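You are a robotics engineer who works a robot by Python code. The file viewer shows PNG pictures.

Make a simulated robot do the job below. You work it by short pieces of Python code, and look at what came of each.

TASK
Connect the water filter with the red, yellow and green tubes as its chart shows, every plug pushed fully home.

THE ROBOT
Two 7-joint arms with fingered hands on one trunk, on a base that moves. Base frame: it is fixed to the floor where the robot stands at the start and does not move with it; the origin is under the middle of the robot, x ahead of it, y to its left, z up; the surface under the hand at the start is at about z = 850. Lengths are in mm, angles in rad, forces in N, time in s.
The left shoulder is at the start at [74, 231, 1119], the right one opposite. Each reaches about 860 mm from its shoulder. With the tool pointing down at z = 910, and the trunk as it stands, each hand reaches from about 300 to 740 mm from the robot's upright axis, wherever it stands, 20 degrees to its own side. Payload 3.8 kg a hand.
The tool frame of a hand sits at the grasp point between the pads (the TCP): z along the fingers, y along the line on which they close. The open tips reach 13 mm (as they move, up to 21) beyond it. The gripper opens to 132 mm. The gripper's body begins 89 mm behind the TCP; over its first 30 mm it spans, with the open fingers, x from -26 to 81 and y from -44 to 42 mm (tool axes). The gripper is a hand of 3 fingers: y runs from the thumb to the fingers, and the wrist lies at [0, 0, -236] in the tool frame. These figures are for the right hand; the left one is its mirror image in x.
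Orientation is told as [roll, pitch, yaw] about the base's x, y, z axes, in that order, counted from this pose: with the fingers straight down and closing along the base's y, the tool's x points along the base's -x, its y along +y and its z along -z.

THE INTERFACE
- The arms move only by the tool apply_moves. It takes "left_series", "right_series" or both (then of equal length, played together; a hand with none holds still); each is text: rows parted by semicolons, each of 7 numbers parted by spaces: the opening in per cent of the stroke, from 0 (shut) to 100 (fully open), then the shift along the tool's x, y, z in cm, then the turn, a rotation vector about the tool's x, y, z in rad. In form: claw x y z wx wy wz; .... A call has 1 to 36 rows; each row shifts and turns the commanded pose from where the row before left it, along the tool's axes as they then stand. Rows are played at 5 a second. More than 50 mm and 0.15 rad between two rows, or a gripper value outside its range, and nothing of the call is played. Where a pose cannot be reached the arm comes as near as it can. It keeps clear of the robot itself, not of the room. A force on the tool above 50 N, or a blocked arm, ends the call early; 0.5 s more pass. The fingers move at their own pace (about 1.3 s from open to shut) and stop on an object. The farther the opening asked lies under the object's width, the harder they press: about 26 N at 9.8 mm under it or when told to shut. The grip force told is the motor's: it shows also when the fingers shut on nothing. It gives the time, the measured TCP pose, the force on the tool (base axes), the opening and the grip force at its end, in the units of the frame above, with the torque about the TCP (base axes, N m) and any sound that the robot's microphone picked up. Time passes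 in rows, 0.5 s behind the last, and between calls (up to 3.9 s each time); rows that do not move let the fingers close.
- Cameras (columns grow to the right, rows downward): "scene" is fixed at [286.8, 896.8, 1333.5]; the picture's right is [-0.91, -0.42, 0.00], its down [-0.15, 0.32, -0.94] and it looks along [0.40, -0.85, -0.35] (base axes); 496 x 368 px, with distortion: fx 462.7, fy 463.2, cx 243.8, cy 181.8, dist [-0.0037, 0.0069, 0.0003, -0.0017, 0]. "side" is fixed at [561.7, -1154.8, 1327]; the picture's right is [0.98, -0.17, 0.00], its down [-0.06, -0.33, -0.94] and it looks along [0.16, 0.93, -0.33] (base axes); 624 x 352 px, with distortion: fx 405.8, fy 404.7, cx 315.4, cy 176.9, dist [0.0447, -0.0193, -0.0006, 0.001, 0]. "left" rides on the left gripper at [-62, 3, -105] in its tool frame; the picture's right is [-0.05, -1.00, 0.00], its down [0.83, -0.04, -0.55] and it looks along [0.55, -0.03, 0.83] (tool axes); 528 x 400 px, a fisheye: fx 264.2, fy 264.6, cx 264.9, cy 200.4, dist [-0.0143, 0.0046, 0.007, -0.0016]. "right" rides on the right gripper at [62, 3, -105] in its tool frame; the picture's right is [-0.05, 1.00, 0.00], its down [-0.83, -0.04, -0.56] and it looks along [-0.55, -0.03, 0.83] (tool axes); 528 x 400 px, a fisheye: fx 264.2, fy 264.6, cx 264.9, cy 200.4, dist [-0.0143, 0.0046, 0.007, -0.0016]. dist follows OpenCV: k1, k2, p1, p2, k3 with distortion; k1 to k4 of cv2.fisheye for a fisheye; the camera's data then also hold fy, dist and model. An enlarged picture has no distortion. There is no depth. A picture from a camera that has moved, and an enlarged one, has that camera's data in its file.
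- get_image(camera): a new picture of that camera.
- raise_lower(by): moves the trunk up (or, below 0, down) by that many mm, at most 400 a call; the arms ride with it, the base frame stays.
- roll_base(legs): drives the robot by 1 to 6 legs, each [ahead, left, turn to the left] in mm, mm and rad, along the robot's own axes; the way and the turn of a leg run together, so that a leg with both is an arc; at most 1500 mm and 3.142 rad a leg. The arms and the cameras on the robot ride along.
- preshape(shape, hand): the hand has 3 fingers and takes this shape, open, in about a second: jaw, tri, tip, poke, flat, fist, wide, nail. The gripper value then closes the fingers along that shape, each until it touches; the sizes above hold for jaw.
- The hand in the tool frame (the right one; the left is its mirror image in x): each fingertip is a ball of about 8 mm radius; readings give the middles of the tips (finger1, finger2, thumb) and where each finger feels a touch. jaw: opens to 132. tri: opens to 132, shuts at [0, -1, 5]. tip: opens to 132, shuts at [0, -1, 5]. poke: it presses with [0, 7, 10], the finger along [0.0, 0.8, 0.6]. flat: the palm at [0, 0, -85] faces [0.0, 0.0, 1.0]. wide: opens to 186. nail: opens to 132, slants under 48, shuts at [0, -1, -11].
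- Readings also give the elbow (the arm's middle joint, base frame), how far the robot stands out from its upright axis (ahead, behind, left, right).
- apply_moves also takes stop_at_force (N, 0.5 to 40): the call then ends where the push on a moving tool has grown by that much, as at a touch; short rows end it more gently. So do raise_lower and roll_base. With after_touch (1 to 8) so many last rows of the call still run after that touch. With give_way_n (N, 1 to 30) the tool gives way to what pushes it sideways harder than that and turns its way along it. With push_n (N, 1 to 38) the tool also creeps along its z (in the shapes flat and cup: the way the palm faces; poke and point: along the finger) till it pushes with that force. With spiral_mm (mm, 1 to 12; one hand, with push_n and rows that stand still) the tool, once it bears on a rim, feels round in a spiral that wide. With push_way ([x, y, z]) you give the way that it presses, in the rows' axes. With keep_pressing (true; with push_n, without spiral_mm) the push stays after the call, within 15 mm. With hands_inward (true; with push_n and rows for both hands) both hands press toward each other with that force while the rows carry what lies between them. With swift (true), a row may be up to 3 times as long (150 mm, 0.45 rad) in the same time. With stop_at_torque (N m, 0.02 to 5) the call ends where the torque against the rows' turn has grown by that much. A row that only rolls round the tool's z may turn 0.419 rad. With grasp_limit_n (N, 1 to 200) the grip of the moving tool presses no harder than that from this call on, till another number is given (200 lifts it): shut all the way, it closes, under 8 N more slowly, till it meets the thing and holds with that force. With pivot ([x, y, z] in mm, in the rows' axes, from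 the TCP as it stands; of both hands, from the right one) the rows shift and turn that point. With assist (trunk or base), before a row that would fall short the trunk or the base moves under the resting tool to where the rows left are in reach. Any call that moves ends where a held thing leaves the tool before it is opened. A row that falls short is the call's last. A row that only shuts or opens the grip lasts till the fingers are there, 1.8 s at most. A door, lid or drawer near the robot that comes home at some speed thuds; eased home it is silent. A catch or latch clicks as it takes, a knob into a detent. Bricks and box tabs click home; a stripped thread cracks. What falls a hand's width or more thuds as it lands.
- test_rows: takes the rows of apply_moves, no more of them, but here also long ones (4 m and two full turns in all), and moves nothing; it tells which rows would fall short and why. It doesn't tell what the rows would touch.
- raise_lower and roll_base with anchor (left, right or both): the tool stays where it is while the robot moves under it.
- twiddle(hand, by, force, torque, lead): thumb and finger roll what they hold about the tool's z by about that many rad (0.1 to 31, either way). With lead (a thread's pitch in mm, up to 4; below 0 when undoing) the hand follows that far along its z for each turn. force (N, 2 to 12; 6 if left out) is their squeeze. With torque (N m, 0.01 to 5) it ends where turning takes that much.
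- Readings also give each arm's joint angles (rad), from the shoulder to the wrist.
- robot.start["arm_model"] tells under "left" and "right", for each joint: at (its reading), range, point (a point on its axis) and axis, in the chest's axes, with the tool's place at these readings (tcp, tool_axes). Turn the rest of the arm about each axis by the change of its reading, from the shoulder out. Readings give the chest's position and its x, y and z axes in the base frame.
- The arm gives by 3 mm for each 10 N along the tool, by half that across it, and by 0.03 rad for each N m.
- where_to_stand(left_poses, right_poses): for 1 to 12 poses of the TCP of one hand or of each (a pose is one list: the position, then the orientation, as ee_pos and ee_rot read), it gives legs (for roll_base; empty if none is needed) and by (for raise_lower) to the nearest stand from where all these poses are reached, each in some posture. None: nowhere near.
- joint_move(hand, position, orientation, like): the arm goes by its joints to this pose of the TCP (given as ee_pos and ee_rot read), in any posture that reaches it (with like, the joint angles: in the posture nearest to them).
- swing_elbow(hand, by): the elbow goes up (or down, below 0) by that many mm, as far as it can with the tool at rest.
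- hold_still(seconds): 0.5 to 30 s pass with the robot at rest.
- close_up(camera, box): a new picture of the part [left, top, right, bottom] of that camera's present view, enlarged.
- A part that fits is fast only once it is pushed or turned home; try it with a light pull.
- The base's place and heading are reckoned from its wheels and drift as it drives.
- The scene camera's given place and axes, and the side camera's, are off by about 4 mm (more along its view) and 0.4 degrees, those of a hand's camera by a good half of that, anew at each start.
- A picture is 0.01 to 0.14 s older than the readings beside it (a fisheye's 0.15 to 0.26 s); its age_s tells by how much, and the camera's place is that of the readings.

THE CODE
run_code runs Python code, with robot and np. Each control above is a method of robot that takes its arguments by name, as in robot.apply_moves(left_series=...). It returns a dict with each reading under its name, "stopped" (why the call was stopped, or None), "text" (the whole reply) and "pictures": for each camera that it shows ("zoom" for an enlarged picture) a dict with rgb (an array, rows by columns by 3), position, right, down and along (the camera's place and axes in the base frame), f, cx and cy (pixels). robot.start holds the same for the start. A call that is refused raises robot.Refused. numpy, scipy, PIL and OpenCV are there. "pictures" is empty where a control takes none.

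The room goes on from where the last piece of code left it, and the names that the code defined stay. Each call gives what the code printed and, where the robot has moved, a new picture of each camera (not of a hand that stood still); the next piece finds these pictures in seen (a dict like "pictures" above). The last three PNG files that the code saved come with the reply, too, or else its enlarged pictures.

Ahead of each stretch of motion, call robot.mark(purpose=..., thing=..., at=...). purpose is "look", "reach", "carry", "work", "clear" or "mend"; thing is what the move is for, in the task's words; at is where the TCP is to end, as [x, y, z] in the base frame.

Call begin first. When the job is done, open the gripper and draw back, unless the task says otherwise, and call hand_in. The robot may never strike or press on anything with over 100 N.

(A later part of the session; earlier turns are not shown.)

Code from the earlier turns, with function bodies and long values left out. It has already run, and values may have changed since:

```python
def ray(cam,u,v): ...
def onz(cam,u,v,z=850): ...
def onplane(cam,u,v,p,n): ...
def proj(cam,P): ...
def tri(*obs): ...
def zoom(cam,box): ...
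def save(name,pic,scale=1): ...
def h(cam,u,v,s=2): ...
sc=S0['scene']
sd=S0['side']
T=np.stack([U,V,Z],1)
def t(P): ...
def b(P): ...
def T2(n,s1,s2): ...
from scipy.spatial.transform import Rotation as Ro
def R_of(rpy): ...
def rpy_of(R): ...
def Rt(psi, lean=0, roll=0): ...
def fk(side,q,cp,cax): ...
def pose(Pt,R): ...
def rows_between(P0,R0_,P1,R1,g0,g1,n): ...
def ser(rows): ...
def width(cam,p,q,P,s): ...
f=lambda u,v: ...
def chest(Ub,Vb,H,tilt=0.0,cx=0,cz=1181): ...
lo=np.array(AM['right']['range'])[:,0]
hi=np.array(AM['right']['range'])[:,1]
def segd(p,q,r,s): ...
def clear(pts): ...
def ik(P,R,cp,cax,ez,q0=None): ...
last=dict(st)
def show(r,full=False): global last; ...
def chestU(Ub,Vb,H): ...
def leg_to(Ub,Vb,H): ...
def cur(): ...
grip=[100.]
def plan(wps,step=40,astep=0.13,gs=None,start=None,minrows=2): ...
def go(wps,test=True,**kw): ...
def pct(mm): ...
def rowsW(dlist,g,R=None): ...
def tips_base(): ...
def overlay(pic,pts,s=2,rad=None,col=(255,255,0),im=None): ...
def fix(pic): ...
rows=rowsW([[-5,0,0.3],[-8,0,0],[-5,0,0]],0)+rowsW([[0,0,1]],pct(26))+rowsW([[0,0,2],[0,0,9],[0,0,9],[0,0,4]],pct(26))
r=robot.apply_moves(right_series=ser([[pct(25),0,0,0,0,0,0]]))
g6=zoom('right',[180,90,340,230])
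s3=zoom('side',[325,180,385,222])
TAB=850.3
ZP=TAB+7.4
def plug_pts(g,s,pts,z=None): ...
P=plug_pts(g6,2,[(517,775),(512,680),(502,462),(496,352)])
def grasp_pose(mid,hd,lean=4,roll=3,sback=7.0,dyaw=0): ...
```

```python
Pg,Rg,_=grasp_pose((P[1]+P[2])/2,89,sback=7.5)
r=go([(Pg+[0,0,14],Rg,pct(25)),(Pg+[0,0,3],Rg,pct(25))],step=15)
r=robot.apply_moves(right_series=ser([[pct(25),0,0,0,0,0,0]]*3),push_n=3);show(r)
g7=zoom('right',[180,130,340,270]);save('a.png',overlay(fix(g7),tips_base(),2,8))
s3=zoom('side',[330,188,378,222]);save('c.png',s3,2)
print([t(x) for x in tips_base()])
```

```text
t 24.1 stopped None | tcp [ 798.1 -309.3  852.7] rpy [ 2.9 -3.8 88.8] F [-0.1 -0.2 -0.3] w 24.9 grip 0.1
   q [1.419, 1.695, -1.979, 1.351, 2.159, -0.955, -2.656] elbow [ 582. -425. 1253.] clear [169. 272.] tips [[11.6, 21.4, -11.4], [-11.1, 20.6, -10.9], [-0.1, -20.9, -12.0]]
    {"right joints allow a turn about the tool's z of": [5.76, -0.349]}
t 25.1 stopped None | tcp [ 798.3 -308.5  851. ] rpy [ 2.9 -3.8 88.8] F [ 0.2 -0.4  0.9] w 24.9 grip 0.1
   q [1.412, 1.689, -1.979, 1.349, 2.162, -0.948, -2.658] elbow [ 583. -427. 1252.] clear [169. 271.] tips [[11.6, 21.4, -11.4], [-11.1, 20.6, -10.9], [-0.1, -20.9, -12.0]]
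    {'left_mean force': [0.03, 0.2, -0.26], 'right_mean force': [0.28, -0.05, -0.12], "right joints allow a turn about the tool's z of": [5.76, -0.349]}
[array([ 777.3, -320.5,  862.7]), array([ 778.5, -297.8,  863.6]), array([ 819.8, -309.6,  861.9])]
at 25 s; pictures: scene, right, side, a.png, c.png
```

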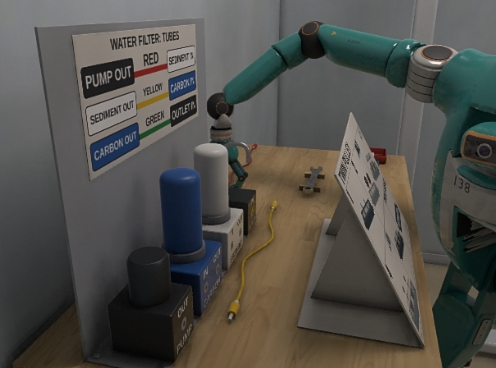

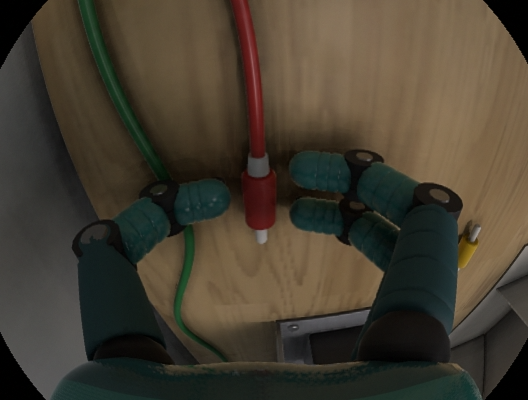

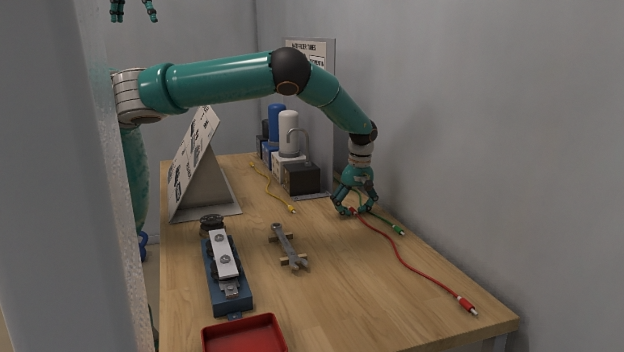

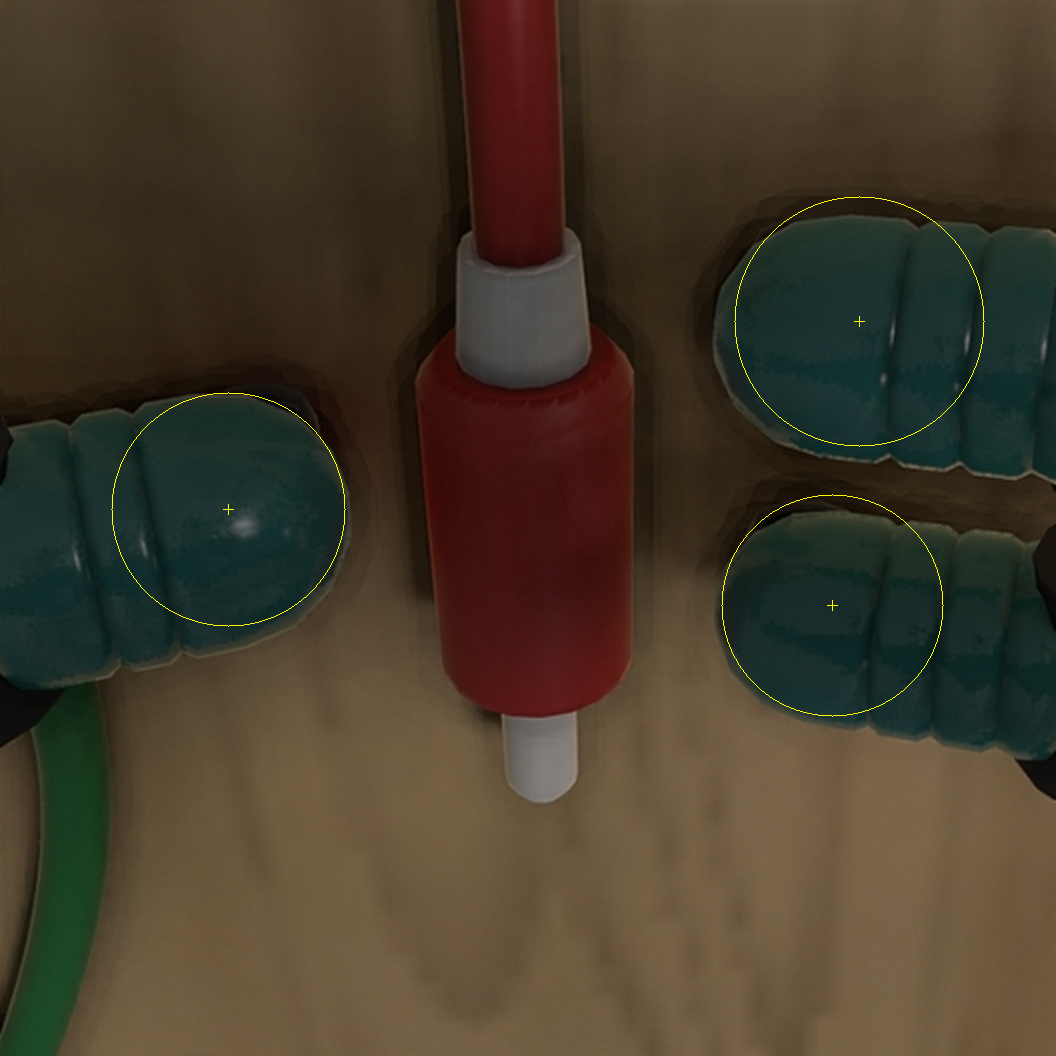

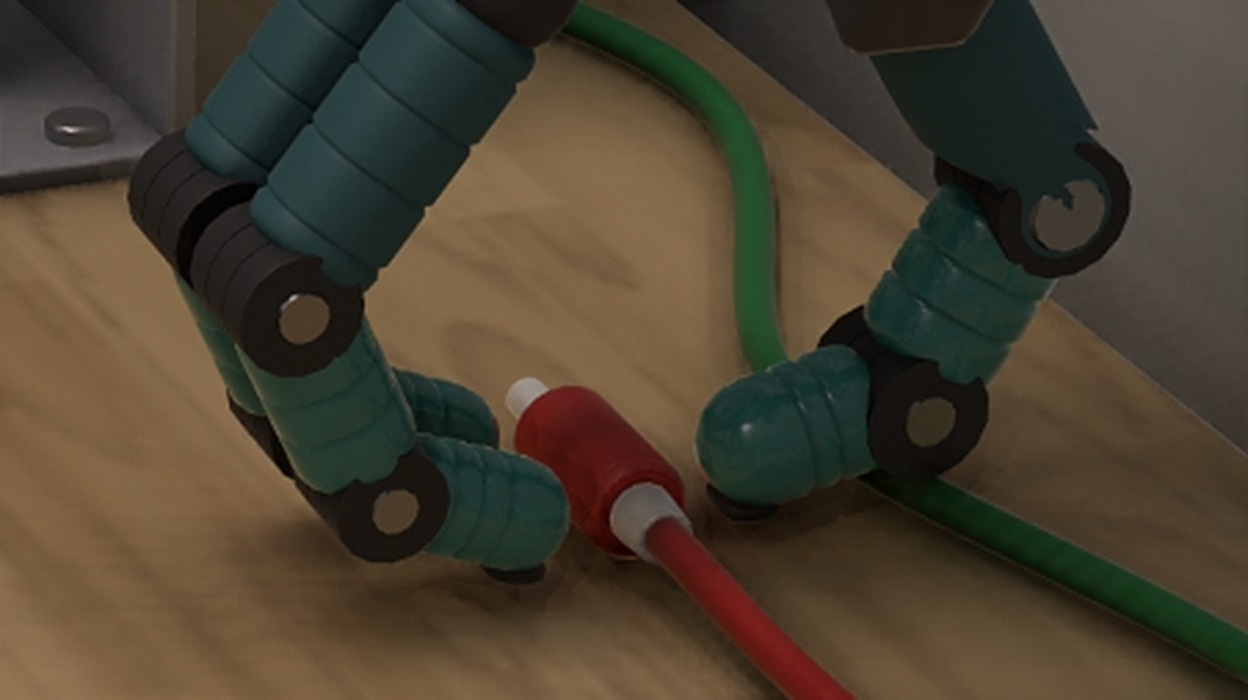

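```python
P=plug_pts(g7,2,[(541,778),(537,665),(525,380),(519,250)])
Pc,Rc=cur()
rows,_=plan([(t(Pc)+[0.8,-1.8,-1.5],Rt(88.8,4,1.7),pct(25))])
r=robot.apply_moves(right_series=ser(rows+[[pct(25),0,0,0,0,0,0]]*4),push_n=3);show(r)
print([t(x) for x in tips_base()])
```

```text
[array([ 800.8, -276.7]), array([ 800.2, -289.1]), array([ 798.9, -315.2]), array([ 798.5, -325. ])] heading 87.2
t 26.9 stopped None | tcp [ 800.7 -309.   847.7] rpy [ 1.5 -4.2 88.8] F [-1.1  0.8  3.6] w 25.3 grip 0.1
   q [1.405, 1.702, -1.979, 1.372, 2.145, -0.911, -2.648] elbow [ 580. -428. 1254.] clear [170. 272.] tips [[11.6, 21.4, -11.4], [-11.1, 20.6, -10.9], [-0.1, -20.9, -12.0]]
    {'left_mean force': [0.09, 0.08, -0.23], 'right_mean force': [-1.14, 0.79, 2.54], "right joints allow a turn about the tool's z of": [5.76, -0.349]}
[array([ 779.3, -321. ,  858.8]), array([ 780.6, -298.4,  859.9]), array([ 821.9, -310.2,  859.1])]
at 27 s; pictures: scene, side
```

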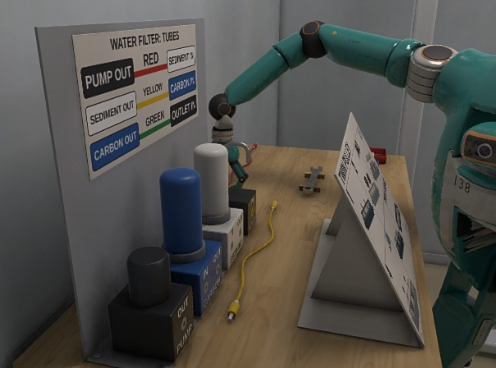

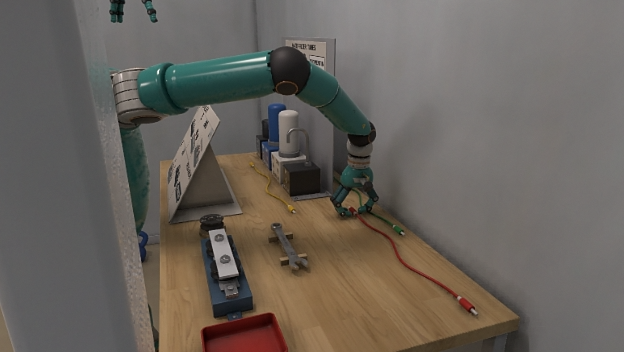

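```python
r=robot.apply_moves(right_series=ser([[0,0,0,0,0,0,0]]*3),push_n=3,grasp_limit_n=5);grip[0]=0;show(r)
g8=zoom('right',[180,130,340,270]);save('a.png',overlay(fix(g8),tips_base(),2,8))
s3=zoom('side',[330,188,378,222]);save('c.png',s3,2)
print([t(x) for x in tips_base()])
```

```text
t 28.5 stopped None | tcp [ 801.1 -309.5  848. ] rpy [ 1.5 -4.2 88.8] F [0.5 0.4 2.5] w 7.7 grip 4.9
   q [1.405, 1.7, -1.977, 1.368, 2.149, -0.915, -2.651] elbow [ 580. -428. 1254.] clear [170. 272.] tips [[12.0, 9.3, -10.7], [-12.1, 9.5, -11.3], [0.1, -16.3, -11.5]]
    {'left_mean force': [0.02, -0.47, -0.05], 'right_mean force': [0.95, -0.03, 2.5], 'right_touch': [[7.1, 4.4, -9.9], [-10.8, 3.8, -8.7], [0.0, -9.9, -8.8]], "right joints allow a turn about the tool's z of": [5.76, -0.349]}
[array([ 791.8, -322.1,  858. ]), array([ 792.1, -298.1,  860.4]), array([ 817.7, -310.8,  859. ])]
at 29 s; pictures: scene, right, side, a.png, c.png
```

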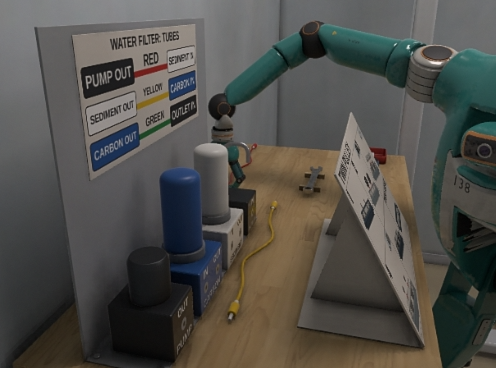

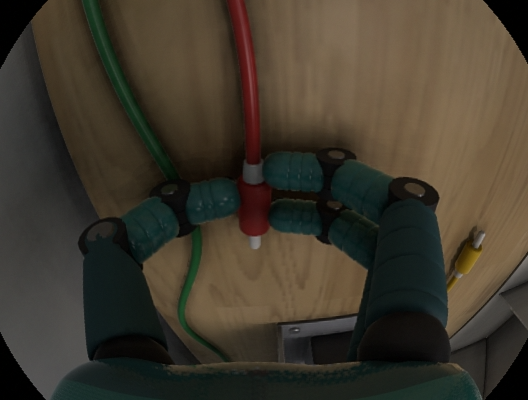

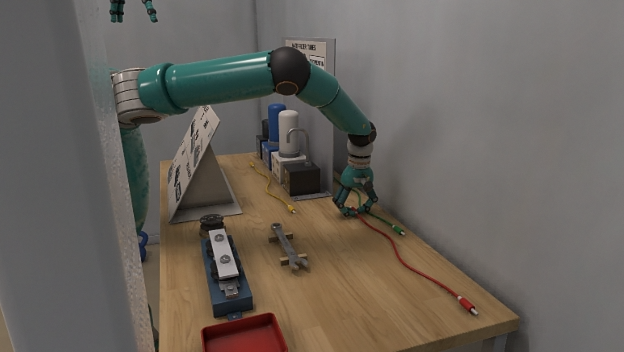

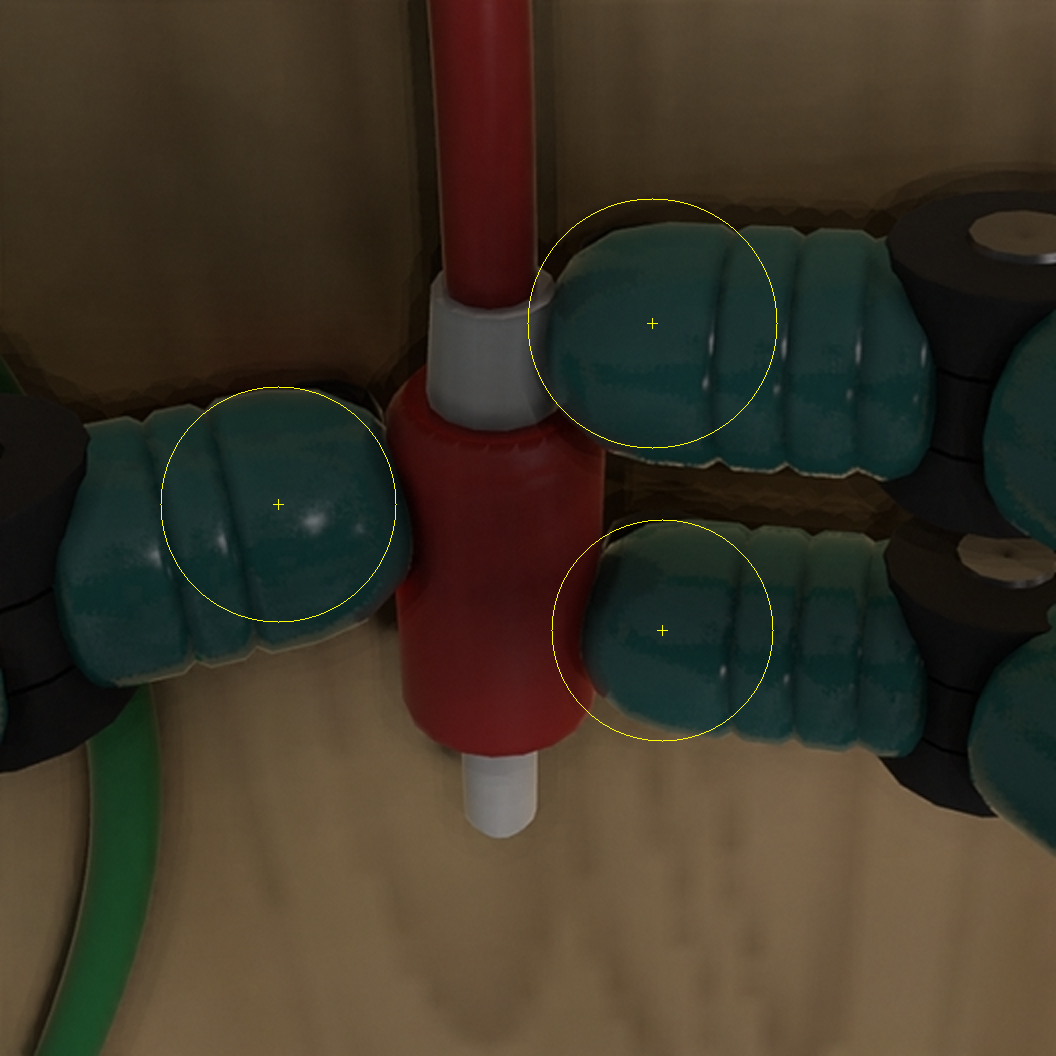

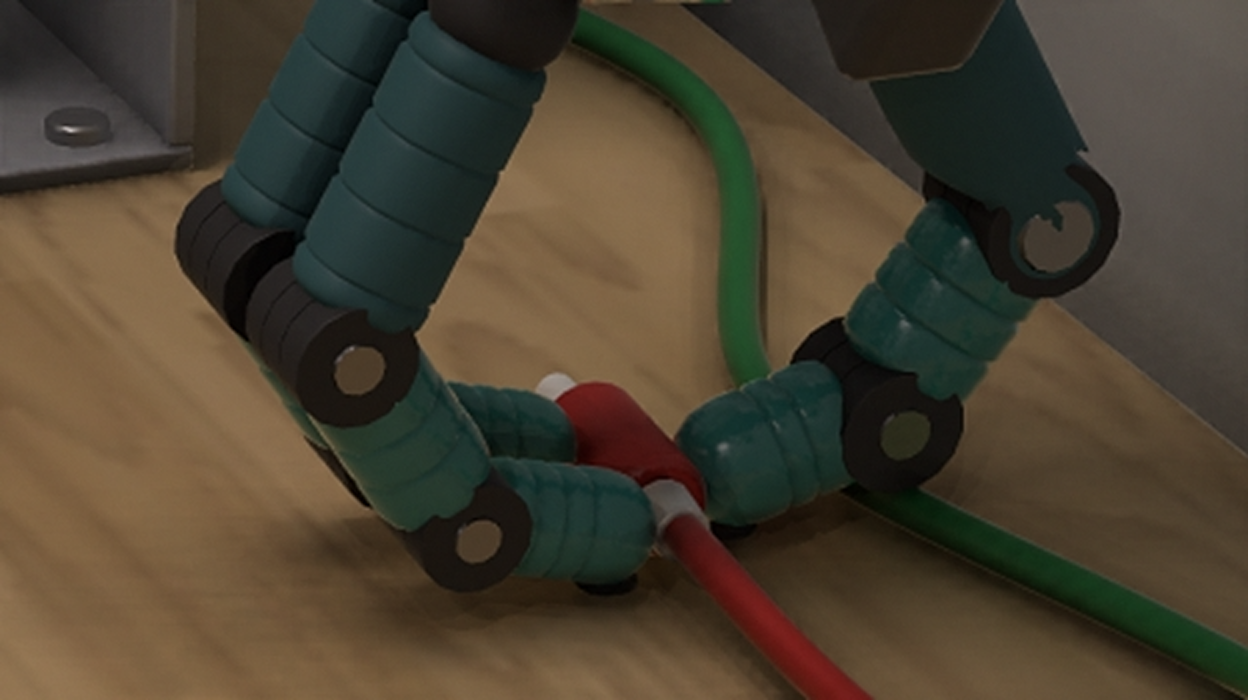

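```python
robot.mark(purpose='carry',thing='red tube',at=[float(x) for x in b([625,303,888])])
rows=[[0,0,0,0,0,0,0]]*2+rowsW([[0,0,4],[-1,0,8],[-3,0,10],[-4,0,10],[-3,0,6]],0)+[[0,0,0,0,0,0,0]]
r=robot.apply_moves(right_series=ser(rows),grasp_limit_n=16);show(r)
g9=zoom('right',[180,130,340,270]);save('a.png',overlay(fix(g9),tips_base(),2,8))
pp=proj(sd,cur()[0]+b([0,12,15]));s3=zoom('side',[pp[0]-24,pp[1]-16,pp[0]+24,pp[1]+16]);save('c.png',s3,2)
print([t(x) for x in tips_base()])
```

```text
t 30.5 stopped None | tcp [ 786.6 -309.7  885.2] rpy [ 1.7 -4.4 88.8] F [-0.5 -0.  -1. ] w 3.6 grip 11.0
   q [1.473, 1.799, -1.936, 1.47, 2.063, -1.004, -2.58] elbow [ 563. -453. 1268.] clear [179. 282.] tips [[11.7, 7.9, -9.2], [-12.2, 10.1, -9.9], [0.1, -14.3, -12.0]]
    {'right_touch': [[6.8, 3.5, -5.0], [-9.3, 4.5, -5.6], [-2.6, -7.7, -6.6]], "right joints allow a turn about the tool's z of": [5.585, -0.349]}
[array([ 778.7, -321.9,  893.7]), array([ 777. , -298.1,  896.3]), array([ 801.2, -311. ,  896.7])]
at 31 s; pictures: scene, right, side, a.png, c.png
```

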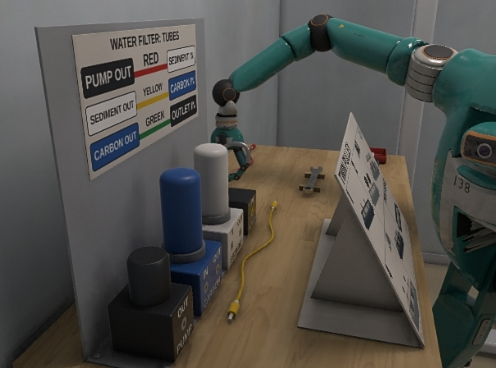

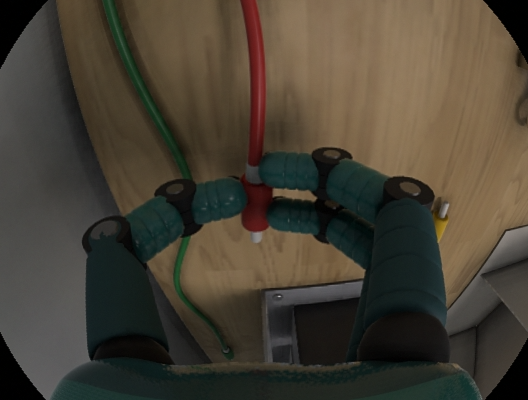

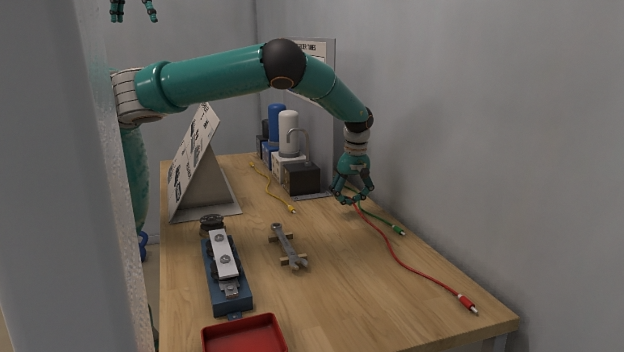

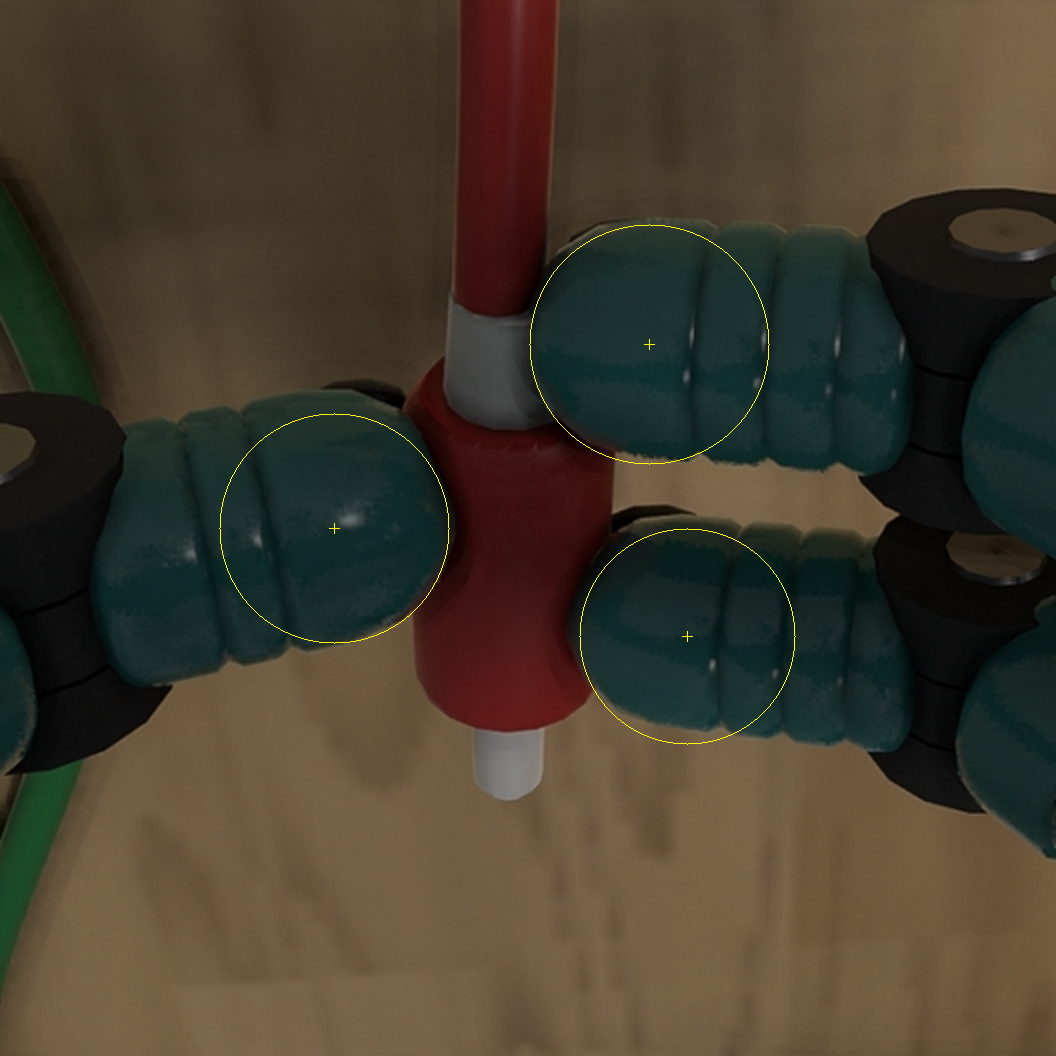

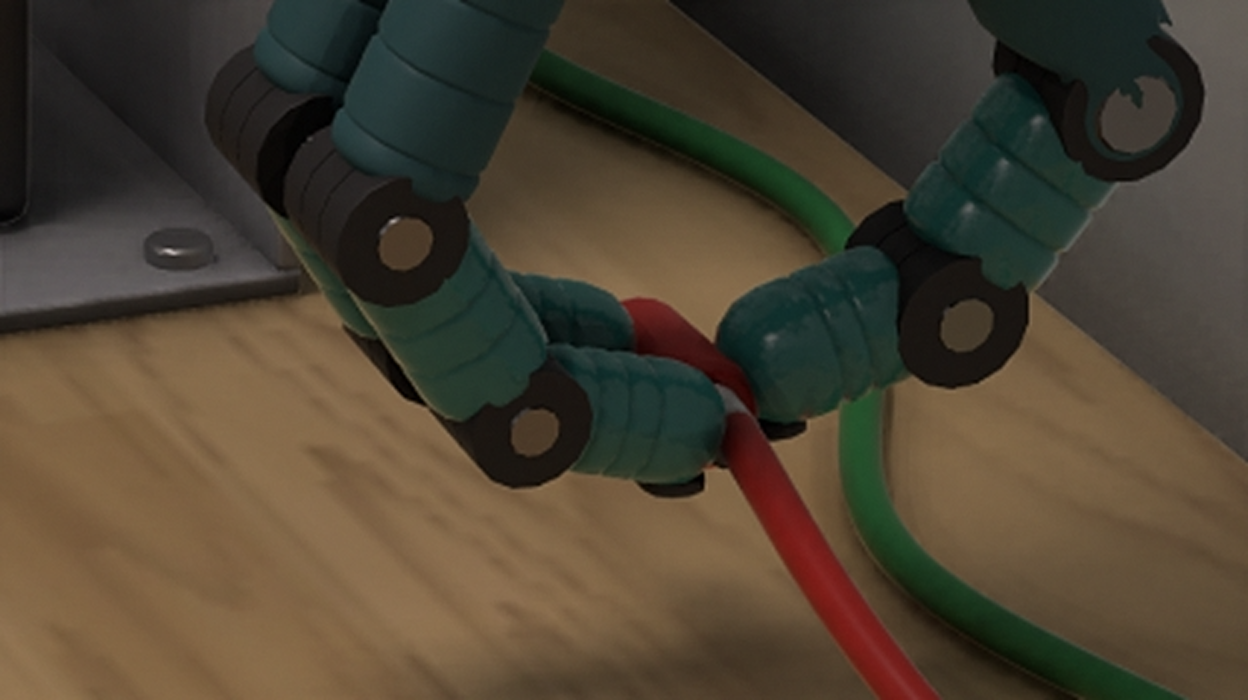

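```python
wps=[([760,-330,1050],Rt(80,10),0),([715,-320,1240],Rt(60,20),0),([675,-270,1310],Rt(45,25),0),([640,-190,1315],Rt(35,25),0)]
rows,tr=plan(wps,step=32);print(len(rows))
print(robot.test_rows(right_series=ser(rows))['text'])
cp=np.array(last['chest position']);cax=last['chest axes']
for w in wps:
    q,e,pts=ik(b(w[0]),w[1],cp,cax,1380,last['right_joint angles']);print(round(e,1),q.round(2).tolist(),t(pts[3]).round(),t(pts[5]).round())
```

```text
20
every row is in reach
right fingertips at the last pose, as now bent (base frame): [[649.0, -81.0, 1319.0], [663.0, -64.0, 1329.0], [672.0, -89.0, 1326.0]]
0.0 [0.29, 2.3, -0.73, 1.58, 2.53, -1.08, -2.66] [ 483. -456. 1380.] [ 753. -370. 1283.]
0.0 [0.96, 2.41, -0.77, 1.58, 2.39, -1.49, -2.09] [ 413. -510. 1380.] [ 675. -390. 1462.]
0.0 [1.03, 2.4, -0.49, 1.68, 2.3, -1.57, -1.55] [ 407. -513. 1380.] [ 604. -341. 1524.]
0.1 [2.97, 1.88, -1.96, 1.88, 1.89, -1.93, -0.85] [ 522. -469. 1332.] [ 558. -247. 1529.]
at 31 s; pictures: scene, side
```

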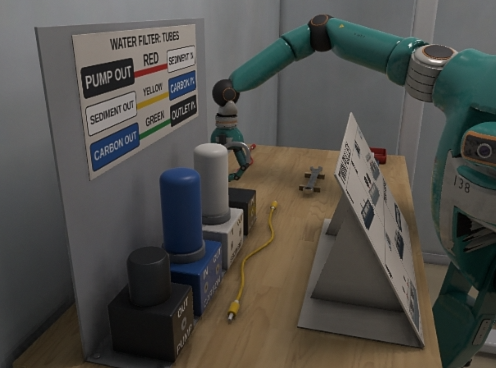

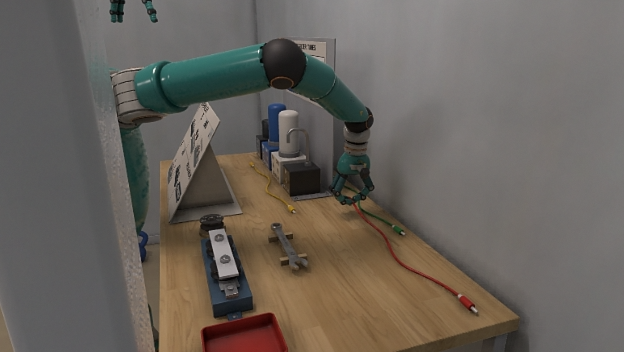

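```python
r=go([([765,-330,1050],Rt(80,10),0),([725,-315,1240],Rt(60,20),0),([680,-265,1325],Rt(45,25),0)],step=28)
```

```text
t 35.4 stopped None | tcp [ 682.5 -266.2 1326.4] rpy [ -0.2 -25.   44.7] F [ 0.4  0.2 -0.5] w 1.8 grip 16.3
   q [1.97, 2.009, -0.955, 1.665, 1.913, -1.991, -1.312] elbow [ 508. -496. 1311.] clear [199. 349.] tips [[12.6, 7.0, -9.7], [-12.2, 10.1, -9.9], [-0.2, -13.4, -10.7]]
    {'right_touch': [[6.2, 3.9, -7.5], [-9.5, 5.0, -3.8], [-3.5, -8.2, -6.7]], "right joints allow a turn about the tool's z of": [4.189, -1.571]}
at 35 s; pictures: scene, right, side
```

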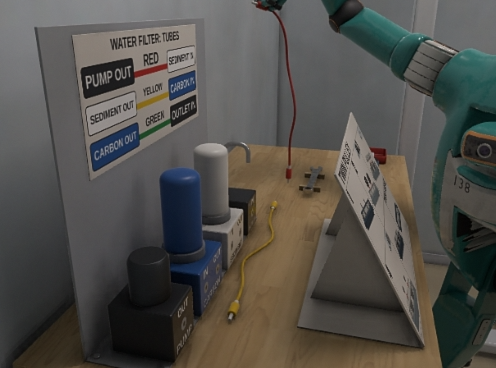

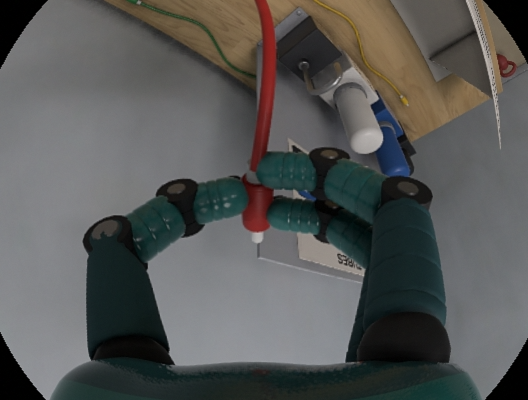

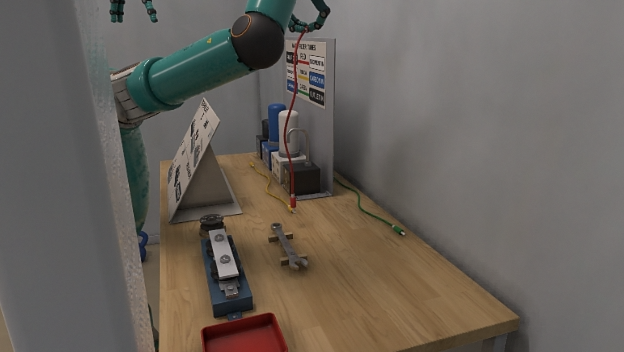

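```python
def tri2(s1,s2,c1=None,c2=None):
    P,e=tri((c1 or sc,*s1),(c2 or sd,*s2));return t(P),e
print(tri2((288,180),(294,210)))
r=go([([632,-225,1325],Rt(38,25),0)],step=20)
L=leg_to(118,14,44.7);print(L)
r=robot.roll_base(legs=[L]);show(r);print(t(last['robot x, y, heading']))
```

```text
(array([ 626.8, -320.7,  901.2]), [1.01, 1.01])
t 37.7 stopped None | tcp [ 634.3 -222.4 1324.6] rpy [  0.2 -24.7  38.2] F [ 0.5 -0.4 -1. ] w 1.8 grip 16.3
   q [1.983, 1.943, -0.88, 1.847, 1.963, -2.016, -0.946] elbow [ 518. -482. 1318.] clear [198. 341.] tips [[12.6, 7.0, -9.7], [-12.2, 10.1, -9.9], [-0.2, -13.4, -10.7]]
    {'right_touch': [[6.0, 3.4, -7.8], [-10.5, 4.5, -4.6], [-1.9, -7.5, -6.3]], "right joints allow a turn about the tool's z of": [3.84, -1.92]}
[91.61685521365027, 92.45979323297937, -0.0011709067429994668]
t 39.6 stopped None | tcp [ 635.3  -94.3 1323.6] rpy [  0.2 -24.6  38.2] F [-1.   0.2  0.4] w 1.8 grip 16.1
   q [1.981, 1.944, -0.881, 1.847, 1.965, -2.016, -0.948] elbow [ 519. -353. 1317.] clear [156. 250.] tips [[12.6, 7.0, -9.7], [-12.2, 10.1, -9.9], [-0.2, -13.4, -10.7]]
    {'right_touch': [[5.8, 4.1, -8.7], [-10.2, 5.1, -4.1], [-2.4, -7.9, -5.5]]}
[116.    5.8   1. ]
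at 40 s; pictures: scene, right, left, side
```

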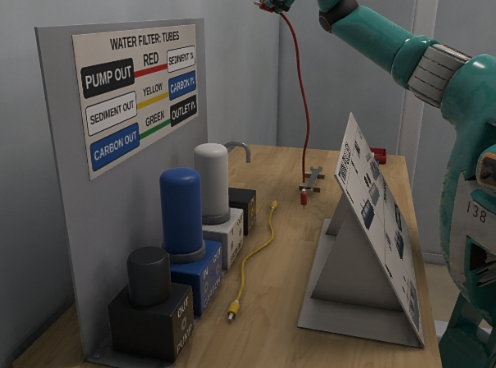

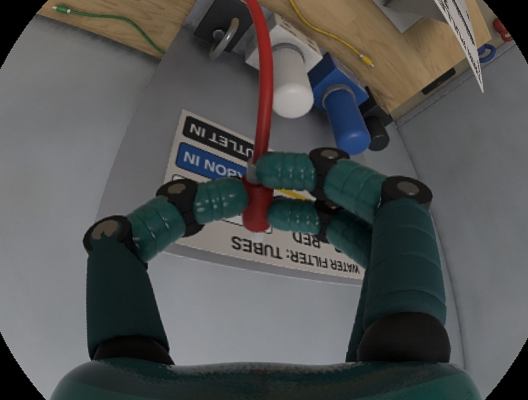

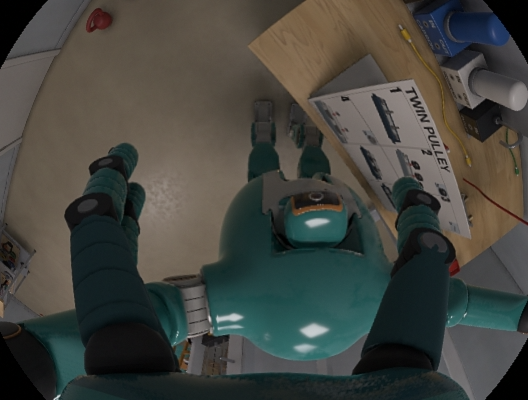

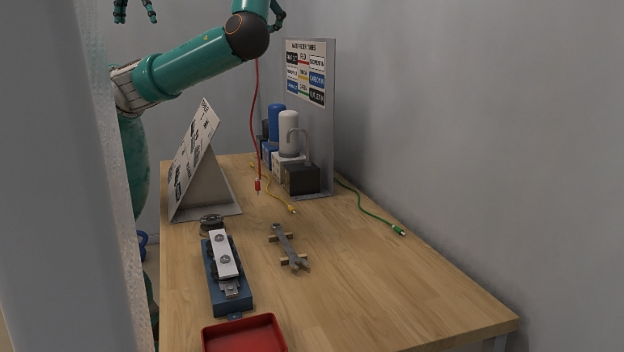

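```python
print(tri2((304,207),(258,194)))
def jac(q,cp,cax):
    p,R,_=fk('right',q,cp,cax);J=np.zeros((6,7))
    for i in range(7):
        dq=np.array(q,float);dq[i]+=1e-5;p2,R2,_=fk('right',dq,cp,cax)
        J[:3,i]=(p2-p)/1e-5;J[3:,i]=Ro.from_matrix(R2@R.T).as_rotvec()/1e-5*200
    return p,R,J
def predict(rows,q=None,cp=None,cax=None,verbose=True):
    q=np.array(last['right_joint angles'] if q is None else q,float);cp=np.array(last['chest position']) if cp is None else cp;cax=last['chest axes'] if cax is None else cax
    P,R,_=fk('right',q,cp,cax);mn=[1e9,1e9]
    for k,rw in enumerate(rows):
        P=P+R@np.array(rw[1:4])*10;R=R@Ro.from_rotvec(rw[4:7]).as_matrix()
        for it in range(4):
            p,Rr,J=jac(q,cp,cax);e=np.r_[P-p,200*Ro.from_matrix(R@Rr.T).as_rotvec()]
            dq=np.linalg.pinv(J)@e;bad=(q+dq<lo)|(q+dq>hi)
            if bad.any(): J[:,bad]=0;dq=np.linalg.pinv(J)@e
            q=np.clip(q+dq,lo,hi)
        _,_,pts=fk('right',q,cp,cax);c=clear(pts);mn=np.minimum(mn,c)
        if verbose and (k%4==3 or k==len(rows)-1): print(k,t(P).round(),'elbow',t(pts[3]).round(),np.round(c),' '.join(f'{x:.2f}' for x in q))
    return mn
# check the model on the first descent
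cp0,cax0=chestU(118,-116,44.7)
rows0,_=plan([([615,-200,1175],Rt(60,8),70),([725,-305,1050],Rt(80,14),35),([812,-316,925],Rt(92,15),20)],start=(b([543.6,-14.8,1233.8]),Rt(45)))
predict(rows0,[1.918,1.26,-1.0,1.761,2.079,-2.005,-0.475],cp0,cax0);print('was: elbow 553 -461 1274')
wps=[([628,-40,1250],Rt(38,22),0),([618,90,1120],Rt(32,16),0),([610,220,990],Rt(18,10),0),([606,300,905],Rt(3,6),0)]
rows,tr=plan(wps,step=30);print(len(rows));predict(rows)
```

```text
(array([ 563.6, -168.7,  895.1]), [1.64, 1.64])
3 [ 584. -140. 1201.] elbow [ 560. -429. 1308.] [180. 282.] 1.70 1.77 -0.88 2.04 2.11 -1.88 -0.92
7 [ 655. -251. 1130.] elbow [ 459. -524. 1314.] [194. 299.] 1.50 2.23 -1.15 2.03 2.08 -1.51 -1.76
11 [ 746. -305. 1020.] elbow [ 485. -512. 1301.] [192. 312.] 1.44 2.15 -1.56 1.72 2.11 -1.20 -2.45
15 [ 811. -313.  922.] elbow [ 552. -460. 1269.] [178. 300.] 1.35 1.86 -1.77 1.35 2.31 -1.04 -2.89
was: elbow 553 -461 1274
22
3 [ 627.  -36. 1245.] elbow [ 527. -346. 1313.] [152. 245.] 1.87 1.93 -0.99 2.06 1.95 -1.78 -0.79
7 [ 621.   43. 1165.] elbow [ 570. -286. 1310.] [140. 227.] 1.76 1.71 -1.09 2.14 1.82 -1.64 -0.51
11 [ 615.  123. 1086.] elbow [ 609. -199. 1287.] [123. 214.] 1.68 1.42 -1.20 2.05 1.65 -1.57 -0.26
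15 [ 611.  203. 1006.] elbow [ 620. -106. 1247.] [104. 154.] 1.62 1.11 -1.31 1.82 1.53 -1.51 -0.07
19 [607. 281. 924.] elbow [ 601.  -18. 1197.] [ 78. 119.] 1.55 0.80 -1.37 1.45 1.48 -1.45 0.08
21 [606. 300. 904.] elbow [ 591.    3. 1183.] [ 69. 116.] 1.54 0.72 -1.38 1.32 1.48 -1.43 0.10
at 40 s; pictures: none, as the robot has not moved
```

```python
def swing_sim(by,q=None):
    q=np.array(last['right_joint angles'] if q is None else q,float);cp=np.array(last['chest position']);cax=last['chest axes']
    P,R,pts=fk('right',q,cp,cax);z0=pts[3][2]
    for i in range(400):
        p,Rr,J=jac(q,cp,cax);n=np.linalg.svd(J)[2][-1]
        zz=fk('right',q,cp,cax)[2][3][2]
        if (zz-z0-by)*np.sign(by)>=0: break
        if (fk('right',q+n*1e-3,cp,cax)[2][3][2]-zz)*by<0: n=-n
        q=q+0.01*n+np.linalg.pinv(J)@np.r_[P-p,200*Ro.from_matrix(R@Rr.T).as_rotvec()]
    return q
for by in (50,90):
    q=swing_sim(by);print(by,q.round(2).tolist());predict(rows,q)
```

```text
50 [0.99, 2.24, -0.16, 1.79, 2.18, -1.73, -1.12]
3 [ 627.  -36. 1245.] elbow [ 477. -358. 1360.] [167. 280.] 0.80 2.16 -0.07 2.00 2.11 -1.56 -0.91
7 [ 621.   43. 1165.] elbow [ 474. -283. 1418.] [180. 284.] 0.10 2.38 0.30 2.03 2.16 -1.18 -0.75
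11 [ 615.  123. 1086.] elbow [ 515. -184. 1409.] [178. 216.] -0.49 2.55 0.71 1.91 2.07 -1.05 -0.48
15 [ 611.  203. 1006.] elbow [ 233.   16. 1491.] [209. 409.] 2.97 0.18 -1.11 2.51 -0.90 -2.01 3.00
19 [607. 281. 924.] elbow [ 151.  108. 1360.] [209. 402.] 2.97 -0.40 -2.57 0.03 -2.86 -1.65 3.00
21 [606. 300. 904.] elbow [ 151.  108. 1360.] [209. 402.] 2.97 -0.40 -2.57 0.03 -2.86 -1.65 3.00
90 [0.87, 2.47, -0.26, 1.78, 2.36, -1.54, -1.28]
3 [ 627.  -36. 1245.] elbow [ 414. -347. 1415.] [183. 318.] 0.70 2.44 -0.19 1.99 2.31 -1.32 -1.09
7 [ 621.   43. 1165.] elbow [ 442. -267. 1446.] [186. 284.] 0.17 2.53 0.14 2.04 2.30 -1.05 -0.86
11 [ 615.  123. 1086.] elbow [ 515. -184. 1410.] [178. 216.] -0.49 2.55 0.71 1.91 2.07 -1.05 -0.48
15 [ 611.  203. 1006.] elbow [ 516. -349. 1321.] [165. 252.] -1.15 1.95 2.57 0.03 -2.86 -2.01 2.71
19 [607. 281. 924.] elbow [ 516. -349. 1321.] [165. 252.] -1.15 1.95 2.57 0.03 -2.86 -2.01 2.71
21 [606. 300. 904.] elbow [ 516. -349. 1321.] [165. 252.] -1.15 1.95 2.57 0.03 -2.86 -2.01 2.71
at 40 s; pictures: none, as the robot has not moved
```

```python
wps=[([632,-40,1250],Rt(38,22),0),([622,90,1120],Rt(32,16),0),([612,205,1005],Rt(20,10),0)]
r=go(wps,step=26)
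q=swing_sim(70);rows,tr=plan([([607,300,900],Rt(3,6),0)],step=22);predict(rows,q)
r=robot.swing_elbow(hand='right',by=70);show(r)
```

```text
t 47.6 stopped None | tcp [ 611.2  204.7 1004. ] rpy [ -0.2 -10.1  20.1] F [-0.2  0.7  0.1] w 1.7 grip 16.5
   q [1.628, 1.112, -1.297, 1.813, 1.543, -1.524, -0.075] elbow [ 623. -106. 1244.] clear [100. 156.] tips [[11.5, 5.8, -11.2], [-11.7, 10.2, -9.2], [-0.2, -13.4, -10.7]]
    {'right_touch': [[4.3, 4.3, -8.6], [-9.9, 5.9, -4.5], [-1.8, -8.3, -6.4]], "right joints allow a turn about the tool's z of": [2.967, -2.793]}
3 [611. 249. 956.] elbow [ 600.  -41. 1285.] [124. 129.] 1.88 0.94 -1.77 1.62 1.72 -1.22 0.02
7 [609. 296. 905.] elbow [ 585.   14. 1244.] [105. 120.] 1.79 0.74 -1.78 1.36 1.75 -1.19 0.09
8 [608. 300. 901.] elbow [ 583.   19. 1240.] [103. 119.] 1.78 0.72 -1.78 1.33 1.75 -1.19 0.09
t 48.9 stopped None | tcp [ 611.3  204.9 1003.6] rpy [ -0.2 -10.1  20.1] F [ 0.1 -0.9 -0.4] w 1.6 grip 16.1
   q [1.932, 1.11, -1.749, 1.803, 1.71, -1.258, -0.096] elbow [ 601.  -96. 1315.] clear [138. 154.] tips [[11.5, 5.8, -11.2], [-11.7, 10.2, -9.2], [-0.2, -13.4, -10.7]]
    {'right_touch': [[5.8, 3.9, -8.8], [-9.7, 6.0, -5.2], [-2.0, -8.9, -5.7]]}
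at 49 s; pictures: scene, right, side
```

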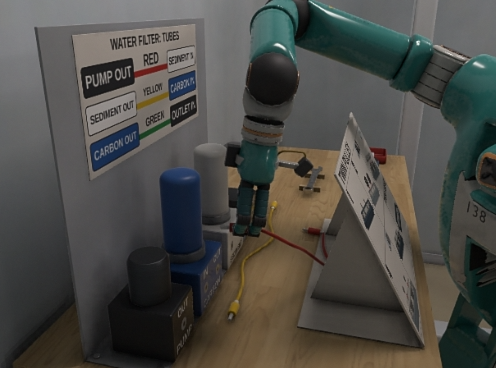

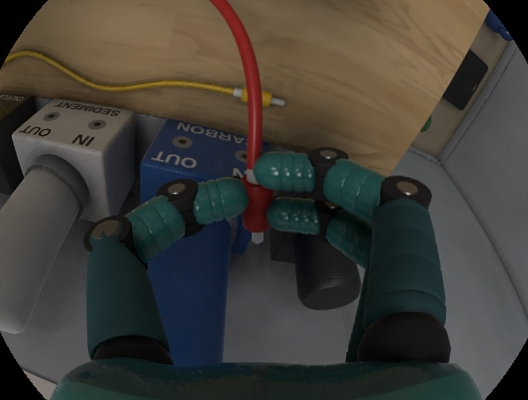

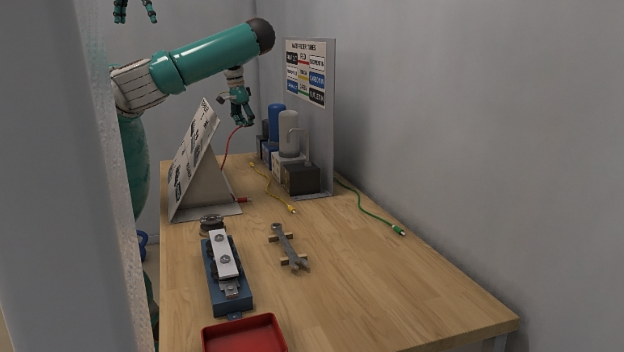

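```python
a1=zoom('scene',[225,195,345,290]);save('a.png',a1,2)
a2=zoom('side',[205,110,285,215]);save('b.png',a2,2)
a3=zoom('right',[20,60,320,260]);save('c.png',a3,2)
```

```text
at 49 s; pictures: a.png, b.png, c.png
```

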